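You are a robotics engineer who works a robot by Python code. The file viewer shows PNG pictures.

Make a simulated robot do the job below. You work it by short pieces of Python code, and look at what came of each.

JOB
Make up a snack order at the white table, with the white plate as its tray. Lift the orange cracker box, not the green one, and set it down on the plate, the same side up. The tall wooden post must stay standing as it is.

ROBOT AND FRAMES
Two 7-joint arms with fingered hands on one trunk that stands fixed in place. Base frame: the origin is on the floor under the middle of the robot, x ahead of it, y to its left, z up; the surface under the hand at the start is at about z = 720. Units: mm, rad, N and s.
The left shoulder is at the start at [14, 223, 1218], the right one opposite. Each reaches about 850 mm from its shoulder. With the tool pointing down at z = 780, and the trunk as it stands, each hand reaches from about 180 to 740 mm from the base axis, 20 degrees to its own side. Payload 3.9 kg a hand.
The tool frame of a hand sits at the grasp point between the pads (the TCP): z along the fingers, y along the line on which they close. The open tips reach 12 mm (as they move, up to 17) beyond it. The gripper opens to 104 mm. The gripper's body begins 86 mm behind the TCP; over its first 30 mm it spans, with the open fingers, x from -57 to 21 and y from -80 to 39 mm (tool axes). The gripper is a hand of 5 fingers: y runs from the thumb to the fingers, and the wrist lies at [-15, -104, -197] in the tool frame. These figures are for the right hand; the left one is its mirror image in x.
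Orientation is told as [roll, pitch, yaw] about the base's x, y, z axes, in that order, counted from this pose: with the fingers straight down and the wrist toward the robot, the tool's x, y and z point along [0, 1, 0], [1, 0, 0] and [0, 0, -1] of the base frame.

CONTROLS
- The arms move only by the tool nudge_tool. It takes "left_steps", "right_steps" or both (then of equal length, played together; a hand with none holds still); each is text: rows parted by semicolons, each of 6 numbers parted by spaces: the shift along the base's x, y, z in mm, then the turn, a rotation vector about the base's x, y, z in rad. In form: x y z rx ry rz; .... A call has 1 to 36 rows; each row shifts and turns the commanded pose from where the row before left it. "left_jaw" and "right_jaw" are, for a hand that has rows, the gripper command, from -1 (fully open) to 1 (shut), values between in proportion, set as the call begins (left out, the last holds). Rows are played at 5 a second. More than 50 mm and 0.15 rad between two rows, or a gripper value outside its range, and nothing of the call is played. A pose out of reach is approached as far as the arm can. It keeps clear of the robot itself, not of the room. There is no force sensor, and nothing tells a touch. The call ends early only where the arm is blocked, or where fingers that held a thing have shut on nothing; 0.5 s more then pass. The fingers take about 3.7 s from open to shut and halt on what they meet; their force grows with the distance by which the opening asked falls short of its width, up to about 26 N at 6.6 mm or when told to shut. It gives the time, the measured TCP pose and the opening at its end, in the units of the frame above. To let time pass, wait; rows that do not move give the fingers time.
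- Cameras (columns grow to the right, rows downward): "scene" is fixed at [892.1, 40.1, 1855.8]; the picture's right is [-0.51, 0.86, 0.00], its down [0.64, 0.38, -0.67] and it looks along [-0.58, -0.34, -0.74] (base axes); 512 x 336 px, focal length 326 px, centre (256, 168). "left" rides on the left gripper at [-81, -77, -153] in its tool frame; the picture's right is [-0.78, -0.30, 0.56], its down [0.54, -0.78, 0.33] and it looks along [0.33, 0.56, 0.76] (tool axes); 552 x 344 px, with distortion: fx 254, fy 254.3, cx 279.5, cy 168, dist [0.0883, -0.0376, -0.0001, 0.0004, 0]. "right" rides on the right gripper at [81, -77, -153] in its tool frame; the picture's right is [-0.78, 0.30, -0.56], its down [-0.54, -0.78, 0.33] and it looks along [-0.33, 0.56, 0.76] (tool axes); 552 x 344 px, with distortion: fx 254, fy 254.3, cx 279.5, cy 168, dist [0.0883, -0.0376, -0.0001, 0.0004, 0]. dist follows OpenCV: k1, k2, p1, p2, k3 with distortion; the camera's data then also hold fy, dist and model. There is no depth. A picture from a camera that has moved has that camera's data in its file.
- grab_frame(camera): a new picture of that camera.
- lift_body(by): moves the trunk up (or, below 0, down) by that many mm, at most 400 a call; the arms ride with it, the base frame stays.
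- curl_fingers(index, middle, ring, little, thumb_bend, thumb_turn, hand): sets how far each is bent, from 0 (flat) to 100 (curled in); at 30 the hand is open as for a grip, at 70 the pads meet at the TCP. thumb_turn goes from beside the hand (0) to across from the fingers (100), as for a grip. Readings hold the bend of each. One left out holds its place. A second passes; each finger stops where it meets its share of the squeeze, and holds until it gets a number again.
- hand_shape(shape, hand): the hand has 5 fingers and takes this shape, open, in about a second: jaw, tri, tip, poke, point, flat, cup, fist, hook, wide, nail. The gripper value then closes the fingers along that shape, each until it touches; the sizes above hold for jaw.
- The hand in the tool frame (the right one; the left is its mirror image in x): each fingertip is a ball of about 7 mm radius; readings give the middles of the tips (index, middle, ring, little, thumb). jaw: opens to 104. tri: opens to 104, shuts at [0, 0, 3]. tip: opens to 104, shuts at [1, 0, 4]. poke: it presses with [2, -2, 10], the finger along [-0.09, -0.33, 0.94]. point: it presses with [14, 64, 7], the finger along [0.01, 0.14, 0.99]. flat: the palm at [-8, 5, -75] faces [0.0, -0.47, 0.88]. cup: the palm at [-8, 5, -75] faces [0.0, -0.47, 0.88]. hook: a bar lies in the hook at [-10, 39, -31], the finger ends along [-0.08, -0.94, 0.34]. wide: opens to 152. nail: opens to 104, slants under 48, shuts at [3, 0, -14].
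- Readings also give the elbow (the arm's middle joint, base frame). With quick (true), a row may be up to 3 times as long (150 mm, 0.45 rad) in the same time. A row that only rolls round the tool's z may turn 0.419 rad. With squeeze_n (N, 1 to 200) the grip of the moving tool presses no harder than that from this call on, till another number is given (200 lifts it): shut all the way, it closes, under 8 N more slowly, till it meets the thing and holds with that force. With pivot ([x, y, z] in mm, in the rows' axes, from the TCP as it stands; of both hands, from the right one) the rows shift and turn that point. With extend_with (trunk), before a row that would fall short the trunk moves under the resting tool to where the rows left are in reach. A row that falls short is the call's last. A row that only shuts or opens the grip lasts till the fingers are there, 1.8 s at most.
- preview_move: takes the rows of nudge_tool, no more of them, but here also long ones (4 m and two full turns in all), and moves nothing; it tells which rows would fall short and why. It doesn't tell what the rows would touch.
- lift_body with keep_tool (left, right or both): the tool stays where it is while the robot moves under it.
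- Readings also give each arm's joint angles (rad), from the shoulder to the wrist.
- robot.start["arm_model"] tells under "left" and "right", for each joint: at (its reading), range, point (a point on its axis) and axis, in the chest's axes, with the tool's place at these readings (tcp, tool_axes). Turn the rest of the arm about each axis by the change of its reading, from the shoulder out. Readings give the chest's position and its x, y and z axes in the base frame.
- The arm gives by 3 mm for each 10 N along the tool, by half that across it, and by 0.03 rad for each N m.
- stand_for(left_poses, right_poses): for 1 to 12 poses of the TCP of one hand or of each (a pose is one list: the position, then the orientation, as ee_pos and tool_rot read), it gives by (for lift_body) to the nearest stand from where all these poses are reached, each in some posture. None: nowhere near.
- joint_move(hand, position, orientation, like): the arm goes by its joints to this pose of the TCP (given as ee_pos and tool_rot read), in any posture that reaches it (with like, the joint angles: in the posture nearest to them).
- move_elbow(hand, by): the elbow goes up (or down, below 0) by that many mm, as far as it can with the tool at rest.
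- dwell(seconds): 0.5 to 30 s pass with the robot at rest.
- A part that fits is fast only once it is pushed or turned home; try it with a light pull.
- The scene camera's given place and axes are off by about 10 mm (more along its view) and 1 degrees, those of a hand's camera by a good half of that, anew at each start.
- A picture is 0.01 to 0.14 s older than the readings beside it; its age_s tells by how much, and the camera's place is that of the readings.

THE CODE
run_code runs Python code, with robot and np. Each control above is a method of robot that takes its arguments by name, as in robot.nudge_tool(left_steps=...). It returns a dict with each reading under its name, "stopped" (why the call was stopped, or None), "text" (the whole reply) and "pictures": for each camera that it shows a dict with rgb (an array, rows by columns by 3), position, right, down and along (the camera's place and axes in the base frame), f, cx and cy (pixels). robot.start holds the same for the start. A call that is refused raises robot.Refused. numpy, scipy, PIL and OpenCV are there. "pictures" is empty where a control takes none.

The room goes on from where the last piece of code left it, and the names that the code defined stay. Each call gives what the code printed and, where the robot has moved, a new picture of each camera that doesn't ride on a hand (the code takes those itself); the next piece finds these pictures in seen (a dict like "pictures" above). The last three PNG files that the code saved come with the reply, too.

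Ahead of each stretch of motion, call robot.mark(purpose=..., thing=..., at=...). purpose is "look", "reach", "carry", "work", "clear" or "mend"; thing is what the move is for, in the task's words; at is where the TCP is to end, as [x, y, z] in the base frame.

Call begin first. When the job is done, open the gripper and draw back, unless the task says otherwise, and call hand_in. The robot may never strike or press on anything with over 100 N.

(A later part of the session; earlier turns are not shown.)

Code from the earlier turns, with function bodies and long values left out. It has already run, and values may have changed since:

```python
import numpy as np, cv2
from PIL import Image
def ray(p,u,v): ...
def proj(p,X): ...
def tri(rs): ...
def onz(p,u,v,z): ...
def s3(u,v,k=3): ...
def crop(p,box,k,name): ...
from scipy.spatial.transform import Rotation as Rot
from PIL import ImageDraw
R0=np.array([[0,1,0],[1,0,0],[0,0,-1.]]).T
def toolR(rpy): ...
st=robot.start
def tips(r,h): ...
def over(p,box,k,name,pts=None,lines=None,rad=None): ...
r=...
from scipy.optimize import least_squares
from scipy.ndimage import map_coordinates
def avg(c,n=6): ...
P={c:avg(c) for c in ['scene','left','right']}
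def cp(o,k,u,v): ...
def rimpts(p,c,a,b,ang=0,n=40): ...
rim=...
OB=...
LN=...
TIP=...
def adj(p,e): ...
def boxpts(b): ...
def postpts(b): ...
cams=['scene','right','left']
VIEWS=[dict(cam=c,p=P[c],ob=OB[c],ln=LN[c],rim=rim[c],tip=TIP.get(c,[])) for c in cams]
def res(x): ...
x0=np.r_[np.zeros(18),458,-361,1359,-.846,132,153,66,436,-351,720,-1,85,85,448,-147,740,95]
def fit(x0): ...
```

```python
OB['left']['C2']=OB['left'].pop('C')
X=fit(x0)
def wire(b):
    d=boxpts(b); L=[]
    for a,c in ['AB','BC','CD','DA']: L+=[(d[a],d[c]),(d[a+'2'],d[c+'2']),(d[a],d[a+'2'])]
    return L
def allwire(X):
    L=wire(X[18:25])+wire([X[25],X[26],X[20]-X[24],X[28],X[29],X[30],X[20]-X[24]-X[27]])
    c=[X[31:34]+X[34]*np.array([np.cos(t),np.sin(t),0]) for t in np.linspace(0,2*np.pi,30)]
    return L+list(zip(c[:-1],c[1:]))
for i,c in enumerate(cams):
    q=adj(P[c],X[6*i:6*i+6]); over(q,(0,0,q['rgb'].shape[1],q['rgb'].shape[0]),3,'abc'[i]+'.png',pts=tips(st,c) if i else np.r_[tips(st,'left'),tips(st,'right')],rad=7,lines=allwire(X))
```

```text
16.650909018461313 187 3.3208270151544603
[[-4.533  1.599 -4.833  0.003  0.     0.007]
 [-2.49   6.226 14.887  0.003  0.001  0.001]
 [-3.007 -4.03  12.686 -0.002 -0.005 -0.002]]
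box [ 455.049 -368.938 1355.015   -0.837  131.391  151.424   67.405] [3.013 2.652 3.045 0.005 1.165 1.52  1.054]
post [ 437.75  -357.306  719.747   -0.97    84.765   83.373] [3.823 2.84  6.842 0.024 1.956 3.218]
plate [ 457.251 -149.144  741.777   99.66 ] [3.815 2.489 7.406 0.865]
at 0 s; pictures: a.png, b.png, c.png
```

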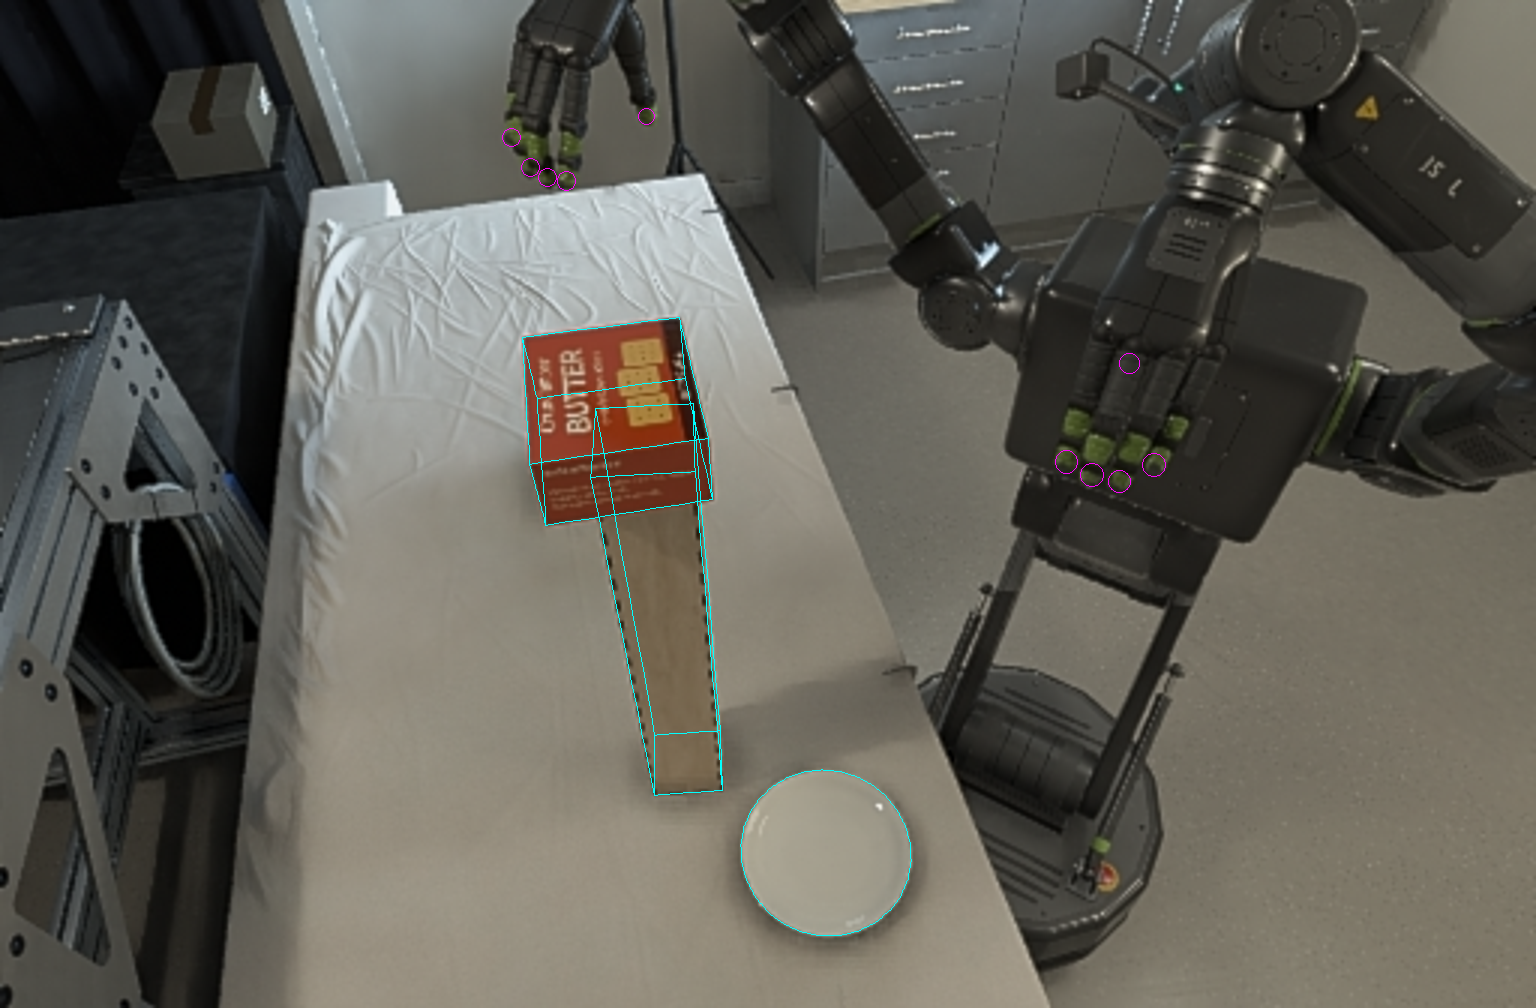

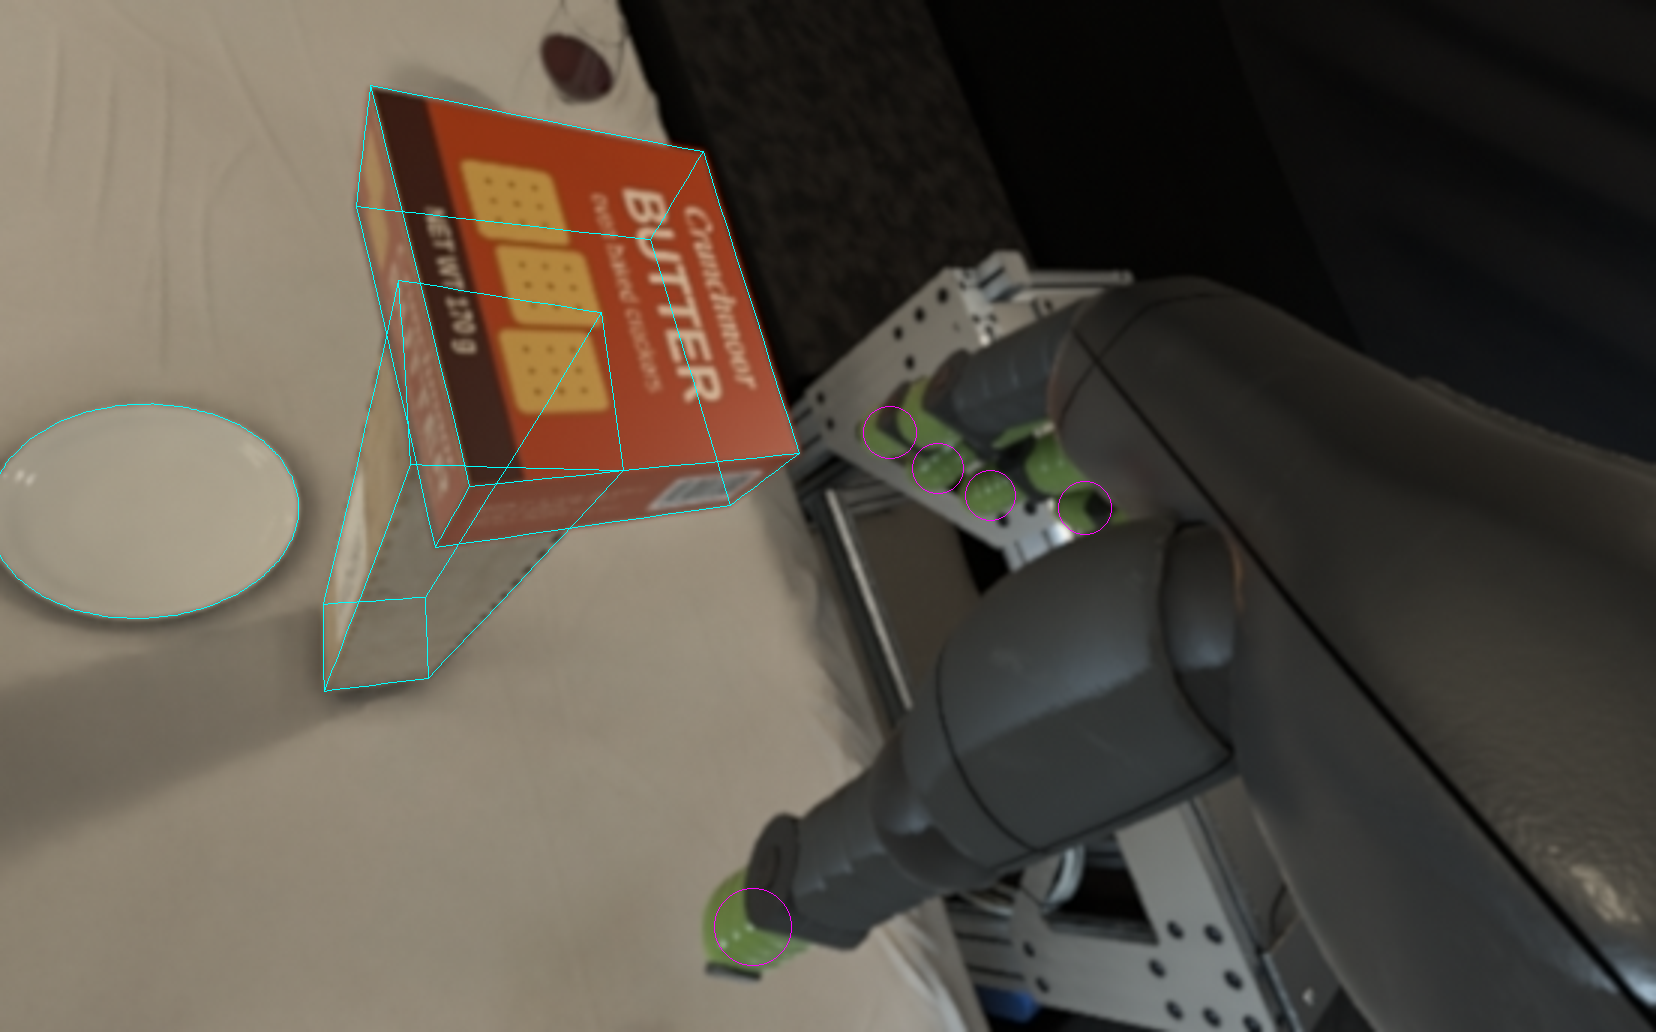

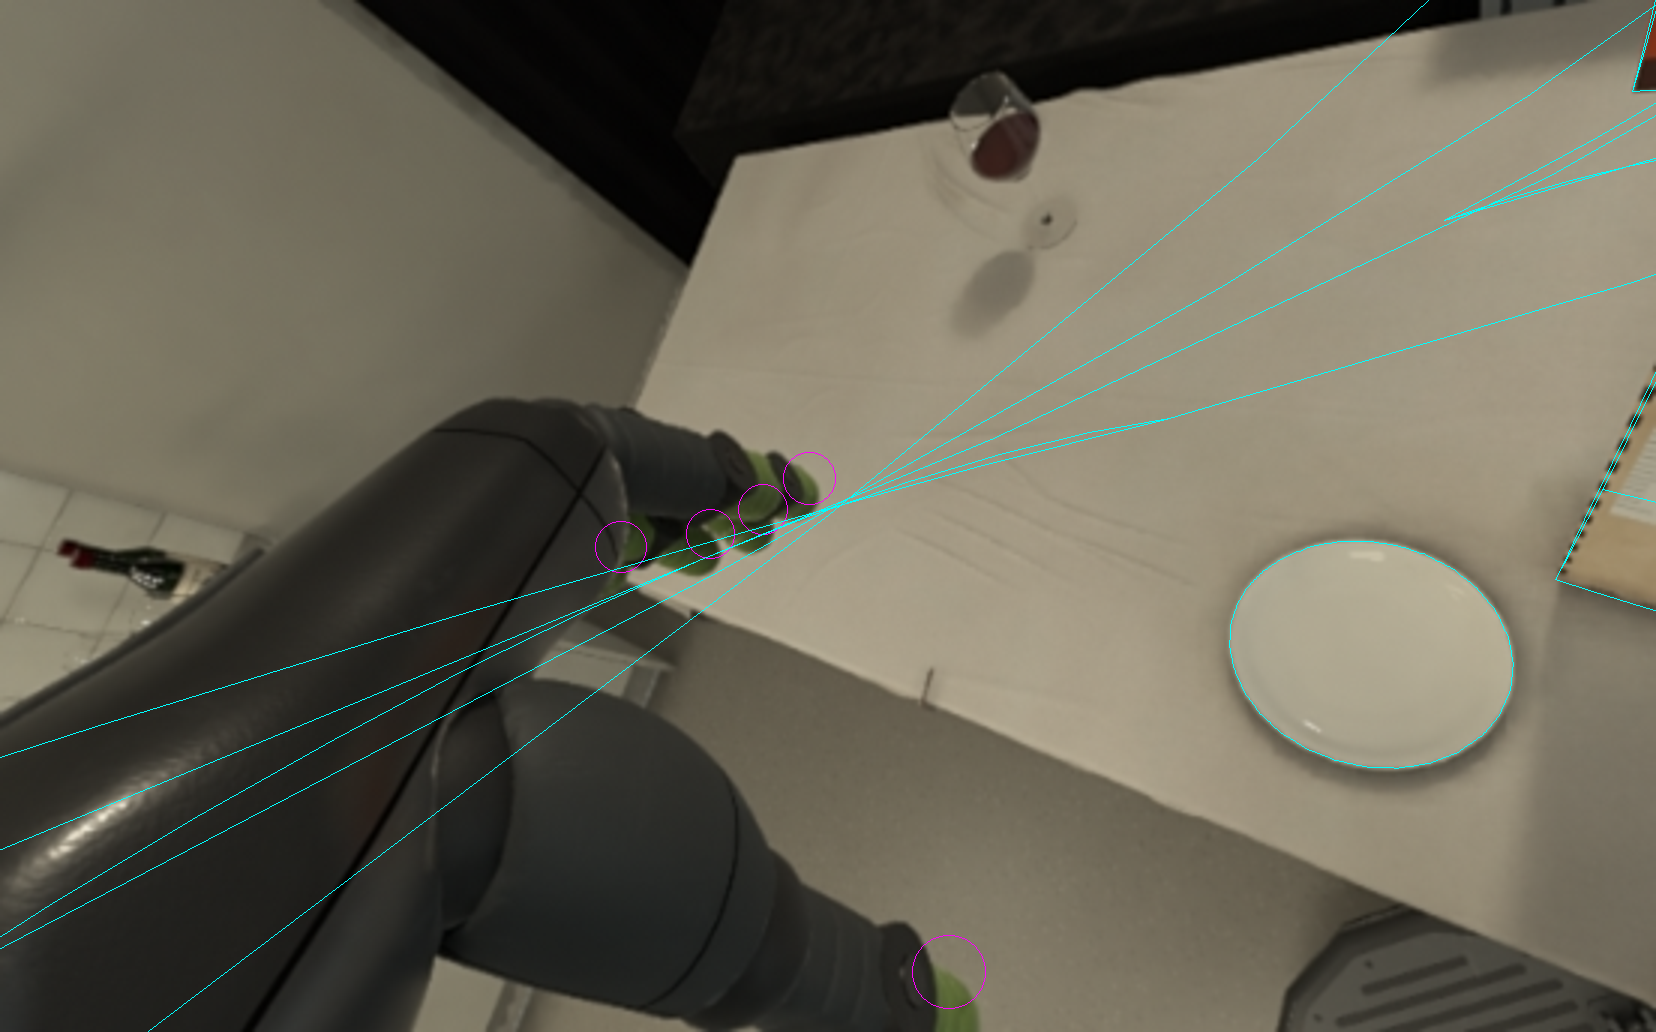

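```python
tr=tips(st,'right'); tl=tips(st,'left')
VIEWS[1]['tip']=[(tr[0],cp((220,100),5,372,222)),(tr[1],cp((220,100),5,452,277)),(tr[2],cp((220,100),5,540,318)),(tr[3],cp((220,100),5,697,350))]
VIEWS[2]['tip']=[(tl[0],cp((180,130),5,424,175)),(tl[1],cp((180,130),5,349,232)),(tl[2],cp((180,130),5,260,270))]
X=fit(X)
AM=st['arm_model']
def fk(h,q,r=st):
    m=AM[h]; Rr=np.eye(3); t=np.zeros(3); pts=[]
    for i in range(7):
        p=np.array(m['point'][i]); a=np.array(m['axis'][i]); a=a/np.linalg.norm(a)
        pts.append(Rr@p+t)
        Ri=Rot.from_rotvec(a*(q[i]-m['at'][i])).as_matrix()
        t=Rr@(p-Ri@p)+t; Rr=Rr@Ri
    C=np.array(r['chest axes']).T; c=np.array(r['chest position'])
    return C@(Rr@np.array(m['tcp'])+t)+c, C@Rr@np.array(m['tool_axes']).T, np.array(pts)@C.T+c
def ik(h,pos,Rm,q0,r=st,w=1.0):
    lo,hi=np.array(AM[h]['range']).T
    def f(q):
        p,Rr,_=fk(h,q,r); return np.r_[p-pos,300*Rot.from_matrix(Rr@Rm.T).as_rotvec(),w*(q-q0)]
    s=least_squares(f,np.clip(q0,lo+.02,hi-.02),bounds=(lo+.01,hi-.01)); return s.x,np.linalg.norm(s.fun[:6])
def pv(way,start,h='right',**kw):
    rows=[];cur=np.array(start,float)
    for w in way:
        w=np.array(w,float); d=w-cur; rows.append("%.1f %.1f %.1f 0 0 %.4f"%tuple(d)); cur=w
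    return robot.preview_move(**{h+'_steps':'; '.join(rows)},**kw)['text'].split('\n')[0]
s0=[*st['right_ee_pos'],0]
base=[[455,-369,1385,-.837],[455,-369,1315,-.837],[455,-369,1345,-.837]]
for tail in [[[457,-149,1345,-.837],[457,-149,780,-.837]],[[457,-149,1345,0],[457,-149,780,0]],[[457,-149,1345,-.4],[457,-149,780,-.4]],[[457,-170,1345,.3],[457,-149,780,.3]],[[520,-170,1345,0],[457,-149,780,0]],[[550,-200,1345,-.4],[520,-150,1150,-.4],[457,-149,780,-.4]]]:
    print(tail,pv(base+tail,s0))
def sim(way,start,q,h='right',n=4,r=st):
    cur=np.array(start,float)
    for w in way:
        for x in np.linspace(cur,w,n+1)[1:]:
            q,e=ik(h,x[:3],toolR([0,0,x[3]]),q,r); pts=fk(h,q,r)[2]
            print(x.round(2),q.round(2),round(e,1),'elb',pts[3].round(),'wr',pts[5].round())
        cur=np.array(w,float)
sim(base+[[457,-149,1345,-.4],[457,-149,780,-.4]],s0,np.array(st['right_joint angles']))
```

```text
19.712766274676476 201 3.278764645443193
[[-5.093  1.201 -6.401  0.003 -0.     0.009]
 [-1.152  6.446 14.081  0.002  0.002  0.002]
 [ 0.606 -9.207 16.075 -0.004 -0.006  0.003]]
box [ 455.663 -370.105 1355.641   -0.838  131.706  151.91    67.424] [1.098 0.997 1.234 0.005 0.775 0.903 0.946]
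post [ 438.669 -358.516  719.595   -0.968   84.934   84.007] [2.443 1.735 6.06  0.024 1.944 3.067]
plate [ 458.588 -150.497  741.069   99.63 ] [2.508 1.936 5.965 0.723]
[[457, -149, 1345, -0.837], [457, -149, 780, -0.837]] right hand would fall short: row 4, 5 (row 4: joint 2, 6 at its end (1 is at the shoulder); short by 81.0 mm and 0.0 rad; another posture of the arm reaches the last pose; with extend_with the robot looks for a place from which the rows are in reach)
[[457, -149, 1345, 0], [457, -149, 780, 0]] right hand would fall short: row 5 (row 5: joint 1, 2 at its end (1 is at the shoulder); short by 149.0 mm and 0.0 rad; another posture of the arm reaches the last pose; with extend_with the robot looks for a place from which the rows are in reach)
[[457, -149, 1345, -0.4], [457, -149, 780, -0.4]] right hand would fall short: row 4, 5 (row 4: joint 2 at its end (1 is at the shoulder); short by 35.0 mm and 0.07 rad; another posture of the arm reaches the last pose; with extend_with the robot looks for a place from which the rows are in reach)
[[457, -170, 1345, 0.3], [457, -149, 780, 0.3]] right hand would fall short: row 5 (row 5: joint 1, 2 at its end (1 is at the shoulder); short by 116.0 mm and 0.0 rad; another posture of the arm reaches the last pose; with extend_with the robot looks for a place from which the rows are in reach)
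[[520, -170, 1345, 0], [457, -149, 780, 0]] right hand would fall short: row 4, 5 (row 4: joint 2 at its end (1 is at the shoulder); short by 7.0 mm and 0.035 rad; another posture of the arm reaches the last pose; with extend_with the robot looks for a place from which the rows are in reach)
[[550, -200, 1345, -0.4], [520, -150, 1150, -0.4], [457, -149, 780, -0.4]] right hand would fall short: row 4, 5, 6 (row 4: joint 2 at its end (1 is at the shoulder); short by 49.0 mm and 0.105 rad; another posture of the arm reaches the last pose; with extend_with the robot looks for a place from which the rows are in reach)
[ 353.52 -435.52 1450.02   -0.21] [ 0.1   2.38  0.45  1.27  2.16 -1.56  0.27] 0.0 elb [   9. -443. 1462.] wr [ 248. -428. 1647.]
[ 387.35 -413.35 1428.35   -0.42] [ 0.05  2.47  0.41  1.35  2.12 -1.47  0.54] 0.0 elb [  23. -421. 1479.] wr [ 286. -385. 1626.]
[ 421.18 -391.18 1406.68   -0.63] [-0.06  2.56  0.41  1.38  2.07 -1.45  0.82] 0.0 elb [  51. -397. 1493.] wr [ 328. -342. 1604.]
[ 455.   -369.   1385.     -0.84] [-0.25  2.56  0.63  1.34  1.89 -1.59  1.12] 0.0 elb [ 103. -394. 1483.] wr [ 374. -301. 1582.]
[ 455.   -369.   1367.5    -0.84] [-0.25  2.53  0.61  1.41  1.87 -1.56  1.16] 0.0 elb [ 101. -401. 1479.] wr [ 374. -301. 1565.]
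[ 455.   -369.   1350.     -0.84] [-0.25  2.51  0.6   1.47  1.85 -1.53  1.2 ] 0.0 elb [  99. -407. 1475.] wr [ 374. -301. 1547.]
[ 455.   -369.   1332.5    -0.84] [-0.25  2.49  0.59  1.53  1.83 -1.51  1.24] 0.0 elb [  98. -413. 1471.] wr [ 374. -301. 1530.]
[ 455.   -369.   1315.     -0.84] [-0.25  2.47  0.57  1.58  1.81 -1.48  1.28] 0.0 elb [  98. -419. 1467.] wr [ 374. -301. 1512.]
[ 455.   -369.   1322.5    -0.84] [-0.25  2.48  0.58  1.56  1.82 -1.49  1.26] 0.0 elb [  98. -417. 1469.] wr [ 374. -301. 1520.]
[ 455.   -369.   1330.     -0.84] [-0.25  2.48  0.58  1.53  1.83 -1.5   1.25] 0.0 elb [  98. -414. 1471.] wr [ 374. -301. 1527.]
[ 455.   -369.   1337.5    -0.84] [-0.25  2.49  0.59  1.51  1.84 -1.51  1.23] 0.0 elb [  99. -412. 1472.] wr [ 374. -301. 1535.]
[ 455.   -369.   1345.     -0.84] [-0.25  2.5   0.6   1.49  1.85 -1.53  1.21] 0.0 elb [  99. -409. 1474.] wr [ 374. -301. 1542.]
[ 455.5  -314.   1345.     -0.73] [-0.26  2.55  0.67  1.54  1.9  -1.5   1.23] 0.0 elb [ 104. -394. 1483.] wr [ 367. -256. 1542.]
[ 456.   -259.   1345.     -0.62] [-0.36  2.56  0.88  1.56  1.85 -1.56  1.27] 0.0 elb [ 128. -391. 1475.] wr [ 362. -211. 1542.]
[ 456.5  -204.   1345.     -0.51] [-0.56  2.56  1.21  1.56  1.73 -1.69  1.31] 0.0 elb [ 172. -388. 1453.] wr [ 358. -166. 1542.]
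[ 457.  -149.  1345.    -0.4] [-0.79  2.56  1.57  1.61  1.58 -1.82  1.33] 17.3 elb [ 218. -387. 1414.] wr [ 345. -140. 1535.]
[ 457.   -149.   1203.75   -0.4 ] [-0.98  2.5   1.47  1.9   1.44 -1.69  1.59] 0.0 elb [ 245. -402. 1366.] wr [ 355. -122. 1401.]
[ 457.  -149.  1062.5   -0.4] [-1.14  2.5   1.23  2.06  1.19 -1.49  1.83] 0.0 elb [ 265. -405. 1322.] wr [ 355. -122. 1260.]
[ 457.   -149.    921.25   -0.4 ] [-1.14  2.56  0.78  2.09  0.92 -1.11  2.12] 35.7 elb [ 276. -392. 1318.] wr [ 348. -159. 1138.]
[ 457.  -149.   780.    -0.4] [-1.14  2.56  0.47  2.07  0.65 -0.8   2.34] 124.7 elb [ 274. -396. 1314.] wr [ 338. -223. 1074.]
at 0 s; pictures: scene
```

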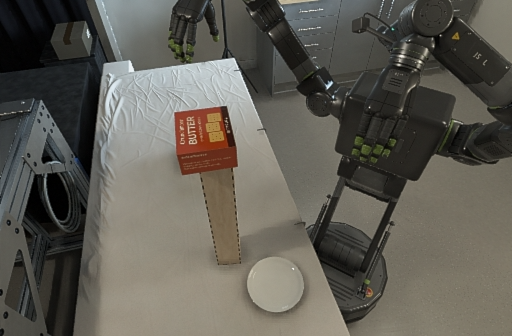

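```python
np.set_printoptions(precision=2,suppress=True,linewidth=200)
print(robot.stand_for(right_poses=[[456,-370,1315,0,0,-.838],[458,-150,770,0,0,-.4]])['text'])
q0=np.array(st['right_joint angles'])
rng=np.random.default_rng(0); lo,hi=np.array(AM['right']['range']).T
tp=np.array([456,-370,1410]); sols=[]
for i in range(120):
    q,e=ik('right',tp,toolR([0,0,-.838]),rng.uniform(lo,hi),w=.05)
    if e<.5: sols.append(q)
out=[]
for q in sols:
    T=np.array([fk('right',q0+(q-q0)*s)[0] for s in np.linspace(0,1,21)])
    a=T[0];d=T[-1]-a; s=np.clip((T-a)@d/(d@d),0,1); dev=np.linalg.norm(T-a-s[:,None]*d,axis=1).max()
    out.append((dev,T[:,2].min(),q))
for o in sorted(out,key=lambda o:o[2][0]): print(round(o[0]),round(o[1]),o[2])
```

```text
by: 0.0
5 1410 [-0.63  2.41  1.39  1.23  1.41 -2.    1.08]
5 1410 [-0.63  2.41  1.39  1.23  1.41 -2.    1.08]
5 1410 [-0.63  2.41  1.39  1.23  1.41 -2.    1.08]
3 1410 [-0.49  2.44  1.13  1.23  1.57 -1.88  1.09]
3 1410 [-0.45  2.46  1.05  1.23  1.62 -1.84  1.09]
373 1410 [-0.44  2.47  1.02  1.23 -1.5   1.83 -2.05]
372 1410 [-0.41  2.48  0.97  1.23 -1.47  1.8  -2.05]
4 1410 [-0.33  2.53  0.8   1.23  1.79 -1.71  1.07]
4 1410 [-0.33  2.54  0.78  1.23  1.8  -1.7   1.07]
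366 1410 [-0.31  2.56  0.74  1.23 -1.31  1.68 -2.08]
366 1410 [-0.31  2.56  0.74  1.23 -1.31  1.68 -2.08]
366 1410 [-0.31  2.56  0.74  1.23 -1.31  1.68 -2.08]
366 1410 [-0.31  2.56  0.74  1.23 -1.31  1.68 -2.08]
366 1410 [-0.31  2.56  0.74  1.23 -1.31  1.68 -2.08]
366 1410 [-0.31  2.56  0.74  1.23 -1.31  1.68 -2.08]
366 1410 [-0.31  2.56  0.74  1.23 -1.31  1.68 -2.08]
366 1410 [-0.31  2.56  0.74  1.23 -1.31  1.68 -2.08]
366 1410 [-0.31  2.56  0.74  1.23 -1.31  1.68 -2.08]
5 1410 [-0.31  2.56  0.74  1.23  1.83 -1.68  1.07]
5 1410 [-0.31  2.56  0.74  1.23  1.83 -1.68  1.07]
5 1410 [-0.31  2.56  0.74  1.23  1.83 -1.68  1.07]
5 1410 [-0.31  2.56  0.74  1.23  1.83 -1.68  1.07]
5 1410 [-0.31  2.56  0.74  1.23  1.83 -1.68  1.07]
5 1410 [-0.31  2.56  0.74  1.23  1.83 -1.68  1.07]
5 1410 [-0.31  2.56  0.74  1.23  1.83 -1.68  1.07]
5 1410 [-0.31  2.56  0.74  1.23  1.83 -1.68  1.07]
5 1410 [-0.31  2.56  0.74  1.23  1.83 -1.68  1.07]
5 1410 [-0.31  2.56  0.74  1.23  1.83 -1.68  1.07]
5 1410 [-0.31  2.56  0.74  1.23  1.83 -1.68  1.07]
5 1410 [-0.31  2.56  0.74  1.23  1.83 -1.68  1.07]
392 1188 [ 1.94 -0.21  0.64  1.23 -1.4  -2.   -0.23]
392 1188 [ 1.94 -0.21  0.64  1.23 -1.4  -2.   -0.23]
392 1188 [ 1.94 -0.21  0.64  1.23 -1.4  -2.   -0.23]
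419 1346 [ 1.94 -0.21  0.64  1.23  1.74  2.    2.91]
419 1346 [ 1.94 -0.21  0.64  1.23  1.74  2.    2.91]
419 1346 [ 1.94 -0.21  0.64  1.23  1.74  2.    2.91]
420 1345 [ 1.95 -0.22  0.66  1.23  1.72  1.99  2.91]
445 1329 [ 2.08 -0.34  0.96  1.23  1.46  1.8   2.91]
455 1322 [ 2.13 -0.37  1.06  1.23  1.38  1.74  2.91]
413 1199 [ 2.17 -0.39  1.13  1.23 -1.81 -1.69 -0.22]
413 1199 [ 2.17 -0.39  1.13  1.23 -1.81 -1.69 -0.22]
413 1199 [ 2.17 -0.39  1.13  1.23 -1.81 -1.69 -0.22]
413 1199 [ 2.17 -0.39  1.13  1.23 -1.81 -1.69 -0.22]
413 1199 [ 2.17 -0.39  1.13  1.23 -1.81 -1.69 -0.22]
464 1316 [ 2.17 -0.39  1.14  1.23  1.33  1.69  2.92]
464 1316 [ 2.17 -0.39  1.14  1.23  1.33  1.69  2.92]
464 1316 [ 2.17 -0.39  1.14  1.23  1.33  1.69  2.92]
464 1316 [ 2.17 -0.39  1.14  1.23  1.33  1.69  2.92]
464 1316 [ 2.17 -0.39  1.14  1.23  1.33  1.69  2.92]
464 1316 [ 2.17 -0.39  1.14  1.23  1.33  1.69  2.92]
275 1215 [ 2.51  0.73 -1.76  1.23  1.41 -2.    1.08]
275 1215 [ 2.51  0.73 -1.76  1.23  1.41 -2.    1.08]
275 1215 [ 2.51  0.73 -1.76  1.23  1.41 -2.    1.08]
275 1215 [ 2.51  0.73 -1.76  1.23  1.41 -2.    1.08]
275 1215 [ 2.51  0.73 -1.76  1.23  1.41 -2.    1.08]
275 1215 [ 2.51  0.73 -1.76  1.23  1.41 -2.    1.08]
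275 1215 [ 2.51  0.73 -1.76  1.23  1.41 -2.    1.08]
275 1215 [ 2.51  0.73 -1.76  1.23  1.41 -2.    1.08]
275 1215 [ 2.51  0.73 -1.76  1.23  1.41 -2.    1.08]
275 1215 [ 2.51  0.73 -1.76  1.23  1.41 -2.    1.08]
275 1215 [ 2.51  0.73 -1.76  1.23  1.41 -2.    1.08]
416 1376 [ 2.51  0.73 -1.76  1.23 -1.74  2.   -2.06]
416 1376 [ 2.51  0.73 -1.76  1.23 -1.74  2.   -2.06]
416 1376 [ 2.51  0.73 -1.76  1.23 -1.74  2.   -2.06]
275 1215 [ 2.52  0.73 -1.78  1.23  1.42 -1.99  1.08]
417 1376 [ 2.54  0.73 -1.8   1.23 -1.71  1.98 -2.06]
418 1377 [ 2.57  0.72 -1.86  1.23 -1.67  1.95 -2.05]
420 1377 [ 2.61  0.71 -1.93  1.23 -1.62  1.91 -2.05]
497 1152 [ 2.65 -0.39  2.01  1.23 -2.5  -1.29  0.05]
497 1152 [ 2.65 -0.39  2.01  1.23 -2.5  -1.29  0.05]
421 1377 [ 2.65  0.7  -2.02  1.23 -1.57  1.87 -2.05]
500 1150 [ 2.66 -0.39  2.03  1.23 -2.51 -1.29  0.05]
272 1209 [ 2.71  0.67 -2.13  1.23  1.65 -1.82  1.09]
272 1209 [ 2.72  0.67 -2.14  1.23  1.65 -1.81  1.09]
271 1208 [ 2.74  0.66 -2.19  1.23  1.68 -1.79  1.09]
618 1171 [ 2.74 -0.34  2.2   1.23  0.46  1.23 -2.99]
618 1171 [ 2.74 -0.34  2.2   1.23  0.46  1.23 -2.99]
618 1171 [ 2.74 -0.34  2.2   1.23  0.46  1.23 -2.99]
618 1171 [ 2.74 -0.34  2.2   1.23  0.46  1.23 -2.99]
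271 1205 [ 2.81  0.61 -2.34  1.23  1.79 -1.71  1.07]
643 1138 [ 2.81 -0.28  2.34  1.23  0.31  1.2  -2.91]
684 1084 [ 2.89 -0.19  2.56  1.23  0.07  1.17 -2.76]
432 1358 [ 2.89  0.52 -2.56  1.23 -1.19  1.6  -2.1 ]
432 1358 [ 2.89  0.52 -2.56  1.23 -1.19  1.6  -2.1 ]
270 1197 [ 2.89  0.52 -2.56  1.23  1.95 -1.6   1.04]
at 0 s; pictures: scene
```

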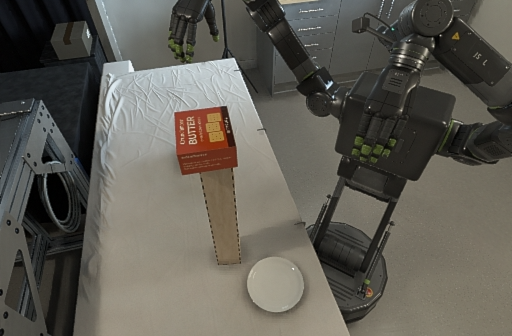

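```python
import time
def pose_for_wrist(W,pitch):
    rpy=[0,pitch,0]; return [*(np.array(W)-toolR(rpy)@np.array([-15,-104,-197])).tolist(),*rpy]
t=time.time()
for x in [-300,14,300,500,600,660,720,800]:
    row=[]
    for z in [1200,1100,1000,900,800,700,600,500,400,300]:
        ang=np.arctan2(1100-z,x-14)  # below horizontal
        pitch=float(np.clip(ang-1.08,-1.2,1.2))
        row.append(robot.stand_for(right_poses=[pose_for_wrist([x,-300,z],pitch)]).get('by'))
    print(x,row,round(time.time()-t))
    if time.time()-t>80: break
crop(P['scene'],(290,130,450,336),6,'a.png')
```

```text
-300 [0.0, 0.0, 0.0, 0.0, -100.0, -200.0, -300.0, -300.0, None, None] 0
14 [-300.0, -300.0, None, 0.0, 0.0, -100.0, -200.0, -300.0, None, None] 1
300 [0.0, 0.0, 0.0, 0.0, -100.0, -100.0, -200.0, -300.0, -300.0, None] 1
500 [0.0, 0.0, -100.0, -200.0, -200.0, -300.0, -300.0, -300.0, None, None] 2
600 [-200.0, -300.0, -300.0, -300.0, -300.0, -300.0, -300.0, None, None, None] 2
660 [None, -300.0, -300.0, -300.0, -300.0, -300.0, -300.0, None, None, None] 3
720 [None, None, None, -300.0, -300.0, None, None, None, None, None] 3
800 [None, None, None, None, None, None, None, None, None, None] 4
at 0 s; pictures: scene, a.png
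```

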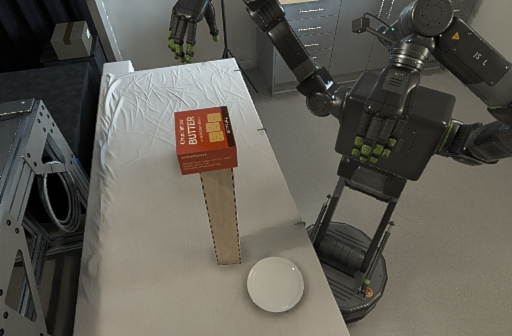

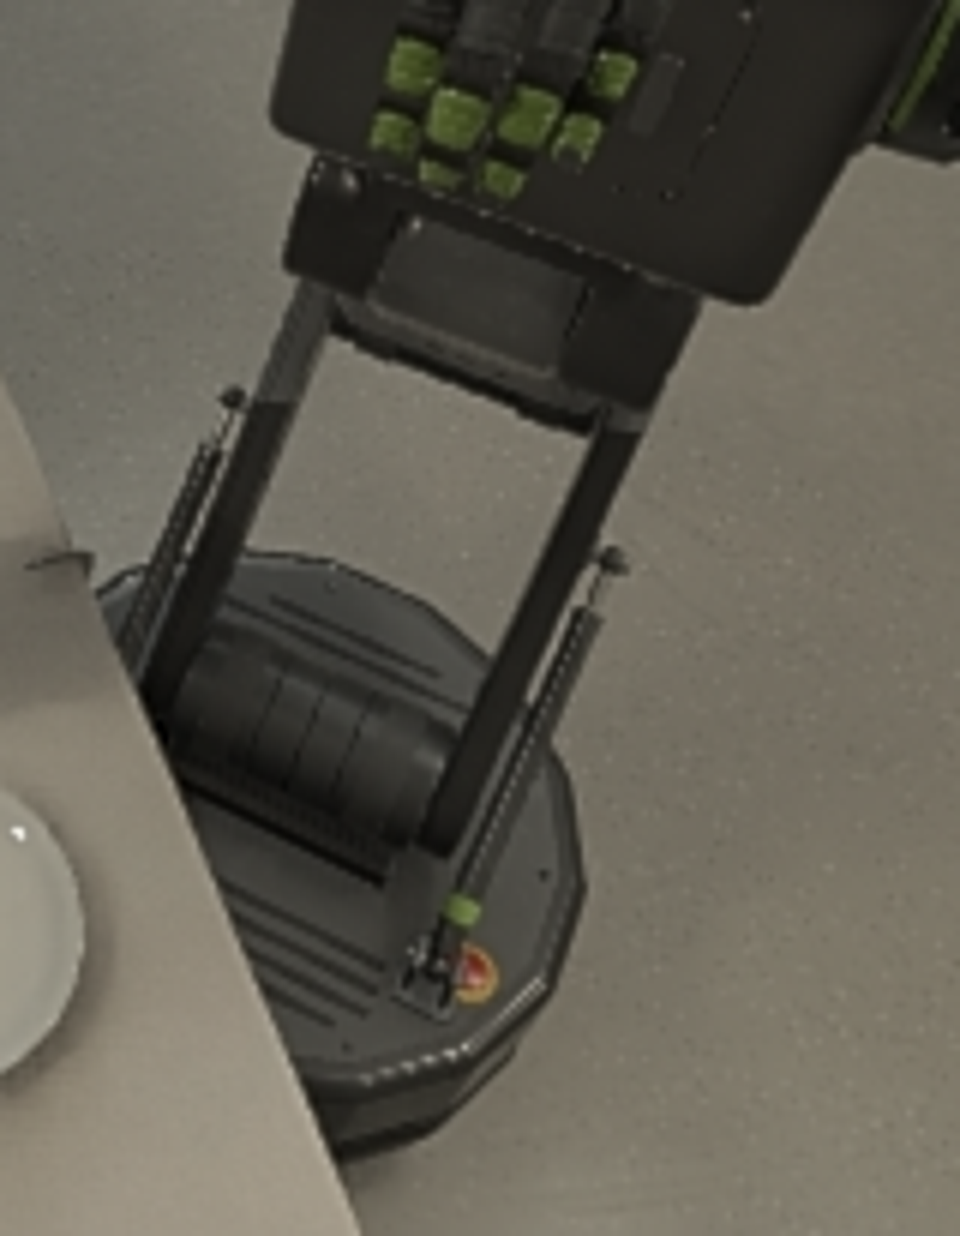

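```python
def sf(poses): return robot.stand_for(right_poses=poses).get('by')
def wp(c,ang,r):
    W=[c[0]+r*np.cos(ang),-300,c[1]-r*np.sin(ang)]
    Rm=Rot.from_euler('y',ang-1.08); rpy=Rm.as_euler('xyz')
    return [*(np.array(W)-toolR(rpy)@np.array([-15,-104,-197])).tolist(),*rpy.tolist()]
SH={}
for by,c in [(0,(14,1218)),(-100,(60,1118)),(-200,(100,1018)),(-300,(140,918))]:
    anchor=[wp(c,1.3,530)]
    print(by,sf(anchor))
    pts=[]
    for ang in np.linspace(-.6,2.2,9):
        a,b=450,750
        if sf(anchor+[wp(c,ang,a)])!=by: continue
        for _ in range(8):
            m=(a+b)/2
            if sf(anchor+[wp(c,ang,m)])==by:a=m
            else:b=m
        pts.append((c[0]+a*np.cos(ang),c[1]-a*np.sin(ang)))
    pts=np.array(pts)
    s=least_squares(lambda x:np.linalg.norm(pts-x[:2],axis=1)-x[2],[*c,570],loss='soft_l1'); print(s.x,s.fun); SH[by]=s.x
qs=adj(P['scene'],X[:6])
def sym(a,b):
    o1,d1=ray(qs,*cp((290,130),6,*a));o2,d2=ray(qs,*cp((290,130),6,*b)); m=np.array([1,-1,1])
    return tri([(o1,d1),(o2*m,d2*m)])
print(sym((232,398),(612,560)),sym((285,268),(660,412)),sym((165,705),(440,845)),sym((275,125),(755,302)))
```

```text
0 -100.0
Traceback (most recent call last):
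  File "code10", line 21, in <module>
    s=least_squares(lambda x:np.linalg.norm(pts-x[:2],axis=1)-x[2],[*c,570],loss='soft_l1'); print(s.x,s.fun); SH[by]=s.x
  File "code10", line 21, in <lambda>
    s=least_squares(lambda x:np.linalg.norm(pts-x[:2],axis=1)-x[2],[*c,570],loss='soft_l1'); print(s.x,s.fun); SH[by]=s.x
                                            ~~~^~~~~~
ValueError: operands could not be broadcast together with shapes (0,) (2,)
at 0 s; pictures: scene
```

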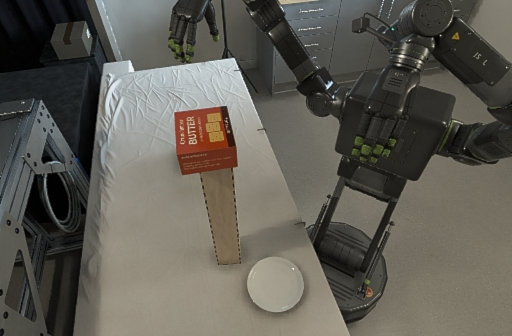

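```python
for by,c in [(0,(14,1218)),(-100,(60,1118)),(-200,(120,1018)),(-300,(180,918))]:
    anchor=[wp(c,1.2,470)]
    print(by,sf(anchor))
    pts=[]
    for ang in np.linspace(-.6,2.2,11):
        a,b=420,750
        if sf(anchor+[wp(c,ang,a)])!=by: continue
        for _ in range(8):
            m=(a+b)/2
            if sf(anchor+[wp(c,ang,m)])==by:a=m
            else:b=m
        pts.append((c[0]+a*np.cos(ang),c[1]-a*np.sin(ang)))
    pts=np.array(pts)
    if len(pts)<3: continue
    s=least_squares(lambda x:np.linalg.norm(pts-x[:2],axis=1)-x[2],[*c,570],loss='soft_l1'); print(s.x,s.fun); SH[by]=s.x
qs=adj(P['scene'],X[:6])
def sym(a,b):
    o1,d1=ray(qs,*cp((290,130),6,*a));o2,d2=ray(qs,*cp((290,130),6,*b)); m=np.array([1,-1,1])
    return tri([(o1,d1),(o2*m,d2*m)])
print(sym((232,398),(612,560)),sym((285,268),(660,412)),sym((165,705),(440,845)),sym((275,125),(755,302)))
```

```text
0 0.0
[  -2.03 1289.64  570.22] [  0.67  21.01 -23.99 -27.25 -11.71   0.     7.22   9.56   6.89  -0.64 -12.64]
-100 -100.0
[  16.33 1188.59  573.61] [  0.69  21.95 -44.68 -26.86 -10.93  -0.08   7.88  10.3    7.34  -0.53 -13.81]
-200 -200.0
[  53.98 1078.27  576.48] [  0.77  21.25 -46.64 -28.65 -12.18  -0.19   7.19  10.11   7.72  -0.45 -14.49]
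-300 -300.0
[133.24 871.87 594.22] [   0.1     0.11   -0.26   -0.49    0.21    0.35   -0.03    0.57   -0.17 -156.61    0.82]
(array([ -84.01, -149.26,  628.3 ]), [np.float64(0.1646795311344001), np.float64(0.16467953113442416)]) (array([ -31.53, -126.28,  850.97]), [np.float64(1.4140436076741374), np.float64(1.4140436076741807)]) (array([ -70.16, -135.82,  168.52]), [np.float64(2.2552169781236895), np.float64(2.255216978123698)]) (array([  95.31, -129.7 , 1093.15]), [np.float64(0.22908466731127158), np.float64(0.22908466731151234)])
at 0 s; pictures: scene
```

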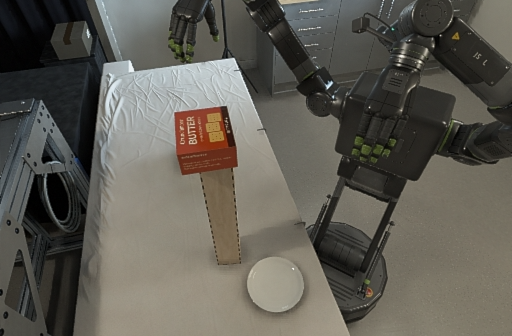

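```python
for by,c in [(0,(14,1218)),(-100,(35,1110)),(-200,(70,1000)),(-300,(133,872))]:
    anchor=[wp(c,1.3,565),wp(c,-1.2,565)]
    print(by,sf(anchor))
    pts=[]
    for ang in np.linspace(-.9,1.7,9):
        a,b=480,750
        if sf(anchor+[wp(c,ang,a)])!=by: continue
        for _ in range(9):
            m=(a+b)/2
            if sf(anchor+[wp(c,ang,m)])==by:a=m
            else:b=m
        pts.append((c[0]+a*np.cos(ang),c[1]-a*np.sin(ang)))
    pts=np.array(pts)
    if len(pts)<3: continue
    s=least_squares(lambda x:np.linalg.norm(pts-x[:2],axis=1)-x[2],[*c,570],loss='soft_l1'); print(s.x,s.fun); SH[by]=s.x
```

```text
0 0.0
[  14.   1218.    594.96] [-0. -0. -0. -0. -0. -0. -0.  0.  0.]
-100 -100.0
[  36.23 1113.67  595.05] [-0.04  0.05 -0.07  0.02  0.22 -0.15 -0.15  0.11  0.02]
-200 -200.0
[  79.68 1001.06  593.01] [ 0.42  0.13 -0.3  -0.76 -0.2   0.2   0.76  1.19 -7.8 ]
-300 -300.0
[135.25 871.55 592.8 ] [  0.6   -0.    -0.43  -0.64  -0.09   0.18   0.65   1.28 -75.51]
at 0 s; pictures: scene
```

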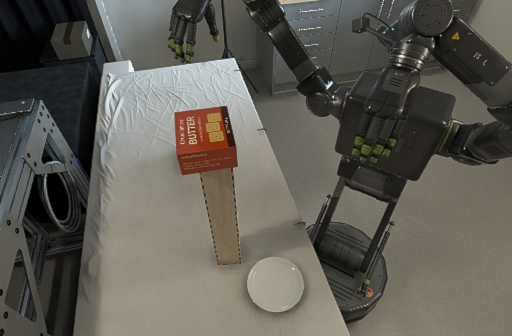

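```python
def trunk(by):
    b=[0,100,200,300]; th=np.interp(-by,b,[0,.078,.235,.452])+.0138
    sh=np.array([np.interp(-by,b,[14,36.2,79.7,135.2]),-2,np.interp(-by,b,[1218,1113.7,1001,871.5])])
    C=Rot.from_euler('y',th).as_matrix()
    return {'chest axes':C.T,'chest position':sh-C@np.array([41,0,0])}
def dpost(p):
    p=np.atleast_2d(p); yaw=X[28]; u=np.array([np.cos(yaw),np.sin(yaw)]); v=np.array([-u[1],u[0]]); d=p[:,:2]-X[25:27]
    e=np.stack([np.abs(d@u)-43,np.abs(d@v)-43,p[:,2]-1289],1); return np.linalg.norm(np.maximum(e,0),axis=1)
def clear(q,r):
    _,_,pts=fk('right',q,r)
    return min(dpost(np.linspace(pts[i],pts[i+1],12)).min() for i in range(1,6))
for by in [0,-100,-150,-200,-250,-300]:
    r=trunk(by)
    for yaw in [-.84,-.4,0,.4,.8]:
        out=[]
        for q1 in [-1.1,-.8,-.5,-.2,.2]:
          for q2 in [1.9,2.5]:
            q,e=ik('right',np.array([458,-150,765]),toolR([0,0,yaw]),np.array([q1,q2,1.0,2.1,1.2,-1.4,1.5]),r,w=.3)
            if e<.5 and q[1]>1.57 and q[0]<1: out.append((clear(q,r),q,fk('right',q,r)[2][3]))
        if out:
            out.sort(key=lambda o:o[0]); print(by,yaw,'worst',round(out[0][0]),out[0][1],out[0][2].round(),'best',round(out[-1][0]),out[-1][1],out[-1][2].round())
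for yaw in [-.84,-.4,0]:
    for q1 in [-.2,.5,1,1.5]:
        q,e=ik('right',np.array([458,-150,765]),toolR([0,0,yaw]),np.array([q1,.5,-1.0,1.7,1.,-.8,1.]),st,w=.3)
        print(yaw,q,round(e),round(clear(q,st)),fk('right',q,st)[2][3].round())
# arm thickness
pl=fk('left',np.array(st['left_joint angles']))[2]; pr=fk('right',q0)[2]
over(qs,(230,0,512,200),5,'a.png',pts=np.r_[pl,pr[:4]],rad=50)
```

```text
-100 0.8 worst 31 [-1.14  2.5   0.56  1.93  0.49 -0.23  1.35] [ 295. -410. 1188.] best 31 [-1.14  2.5   0.56  1.93  0.49 -0.23  1.35] [ 295. -410. 1188.]
-150 0 worst 40 [-1.07  2.48  0.82  2.22  0.7  -1.07  1.9 ] [ 314. -413. 1132.] best 41 [-1.14  2.43  0.9   2.22  0.69 -1.12  1.83] [ 310. -424. 1113.]
-150 0.4 worst 44 [-1.    2.39  0.71  2.19  0.65 -0.71  1.54] [ 292. -436. 1143.] best 47 [-1.14  2.3   0.9   2.19  0.71 -0.8   1.36] [ 282. -457. 1105.]
-150 0.8 worst 30 [-0.99  2.32  0.71  2.09  0.98 -0.4   0.82] [ 278. -453. 1137.] best 32 [-1.14  2.23  0.91  2.09  1.06 -0.52  0.65] [ 267. -472. 1102.]
-200 -0.4 worst 24 [-1.13  2.46  1.21  2.29  0.95 -1.58  2.07] [ 342. -414. 1047.] best 27 [-0.91  2.56  0.97  2.29  1.01 -1.41  2.19] [ 342. -390. 1106.]
-200 0 worst 40 [-0.83  2.43  0.85  2.34  0.86 -1.11  1.85] [ 313. -425. 1113.] best 41 [-0.76  2.48  0.77  2.34  0.86 -1.06  1.91] [ 313. -413. 1132.]
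-200 0.4 worst 46 [-0.86  2.26  0.87  2.31  0.87 -0.84  1.33] [ 282. -466. 1090.] best 47 [-1.08  2.17  1.14  2.31  0.9  -0.98  1.19] [ 276. -482. 1042.]
-200 0.8 worst 30 [-1.02  2.12  1.06  2.21  1.22 -0.69  0.55] [ 261. -492. 1050.] best 34 [-0.61  2.38  0.53  2.21  1.11 -0.34  0.85] [ 275. -442. 1148.]
-250 -0.4 worst 14 [-0.86  2.44  1.31  2.39  1.16 -1.66  2.07] [ 355. -420. 1023.] best 34 [-0.54  2.56  0.97  2.39  1.25 -1.38  2.18] [ 335. -390. 1105.]
-250 0 worst 34 [-0.86  2.26  1.3   2.44  1.06 -1.41  1.63] [ 319. -462. 1010.] best 49 [-0.43  2.43  0.83  2.44  1.1  -1.08  1.81] [ 300. -425. 1109.]
-250 0.4 worst 43 [-0.86  2.11  1.28  2.41  1.13 -1.11  1.12] [ 283. -493.  997.] best 51 [-0.4   2.28  0.75  2.41  1.12 -0.8   1.3 ] [ 272. -461. 1091.]
-250 0.8 worst 26 [-0.9   2.03  1.32  2.32  1.4  -0.91  0.5 ] [ 264. -507.  983.] best 32 [-0.44  2.17  0.77  2.32  1.45 -0.62  0.56] [ 258. -485. 1064.]
-300 -0.4 worst 10 [-0.58  2.42  1.43  2.43  1.42 -1.72  2.05] [ 361. -424. 1000.] best 57 [-0.14  2.56  0.98  2.43  1.52 -1.33  2.09] [ 306. -390. 1098.]
-300 0 worst 30 [-0.61  2.24  1.45  2.48  1.33 -1.5   1.6 ] [ 329. -467.  976.] best 60 [-0.12  2.37  0.93  2.48  1.4  -1.14  1.67] [ 282. -438. 1072.]
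-300 0.4 worst 37 [-0.65  2.08  1.47  2.46  1.39 -1.25  1.08] [ 295. -499.  950.] best 55 [-0.13  2.2   0.89  2.46  1.44 -0.93  1.14] [ 261. -479. 1035.]
-300 0.8 worst 21 [-0.73  2.    1.52  2.37  1.6  -1.08  0.49] [ 278. -513.  928.] best 30 [-0.25  2.07  0.98  2.37  1.68 -0.84  0.47] [ 256. -502.  995.]
-0.84 [ 0.53  0.33 -0.94  1.61 -0.04 -1.75  1.65] 0 167 [ 180. -312.  950.]
-0.84 [ 0.65  0.39 -1.12  1.61  0.11 -1.74  1.79] 0 144 [ 204. -331.  975.]
-0.84 [ 0.76  0.43 -1.28  1.61  0.23 -1.72  1.9 ] 0 127 [ 225. -342.  997.]
-0.84 [ 0.88  0.45 -1.45  1.61  0.35 -1.69  2.02] 0 111 [ 246. -348. 1024.]
-0.4 [ 0.46  0.45 -0.91  1.73  0.   -1.47  1.29] 0 160 [ 155. -350.  951.]
-0.4 [ 0.6   0.52 -1.1   1.73  0.11 -1.47  1.44] 0 140 [ 182. -371.  978.]
-0.4 [ 0.72  0.56 -1.27  1.73  0.19 -1.45  1.56] 0 125 [ 203. -382. 1003.]
-0.4 [ 0.85  0.59 -1.45  1.73  0.27 -1.42  1.68] 0 109 [ 226. -388. 1031.]
0 [ 0.45  0.56 -0.89  1.77  0.18 -1.2   0.93] 0 140 [ 144. -384.  964.]
0 [ 0.58  0.63 -1.08  1.77  0.23 -1.17  1.08] 0 126 [ 168. -403.  991.]
0 [ 0.7   0.68 -1.25  1.77  0.26 -1.15  1.2 ] 0 116 [ 187. -413. 1015.]
0 [ 0.84  0.7  -1.44  1.77  0.3  -1.11  1.33] 0 105 [ 208. -419. 1042.]
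at 0 s; pictures: a.png
```

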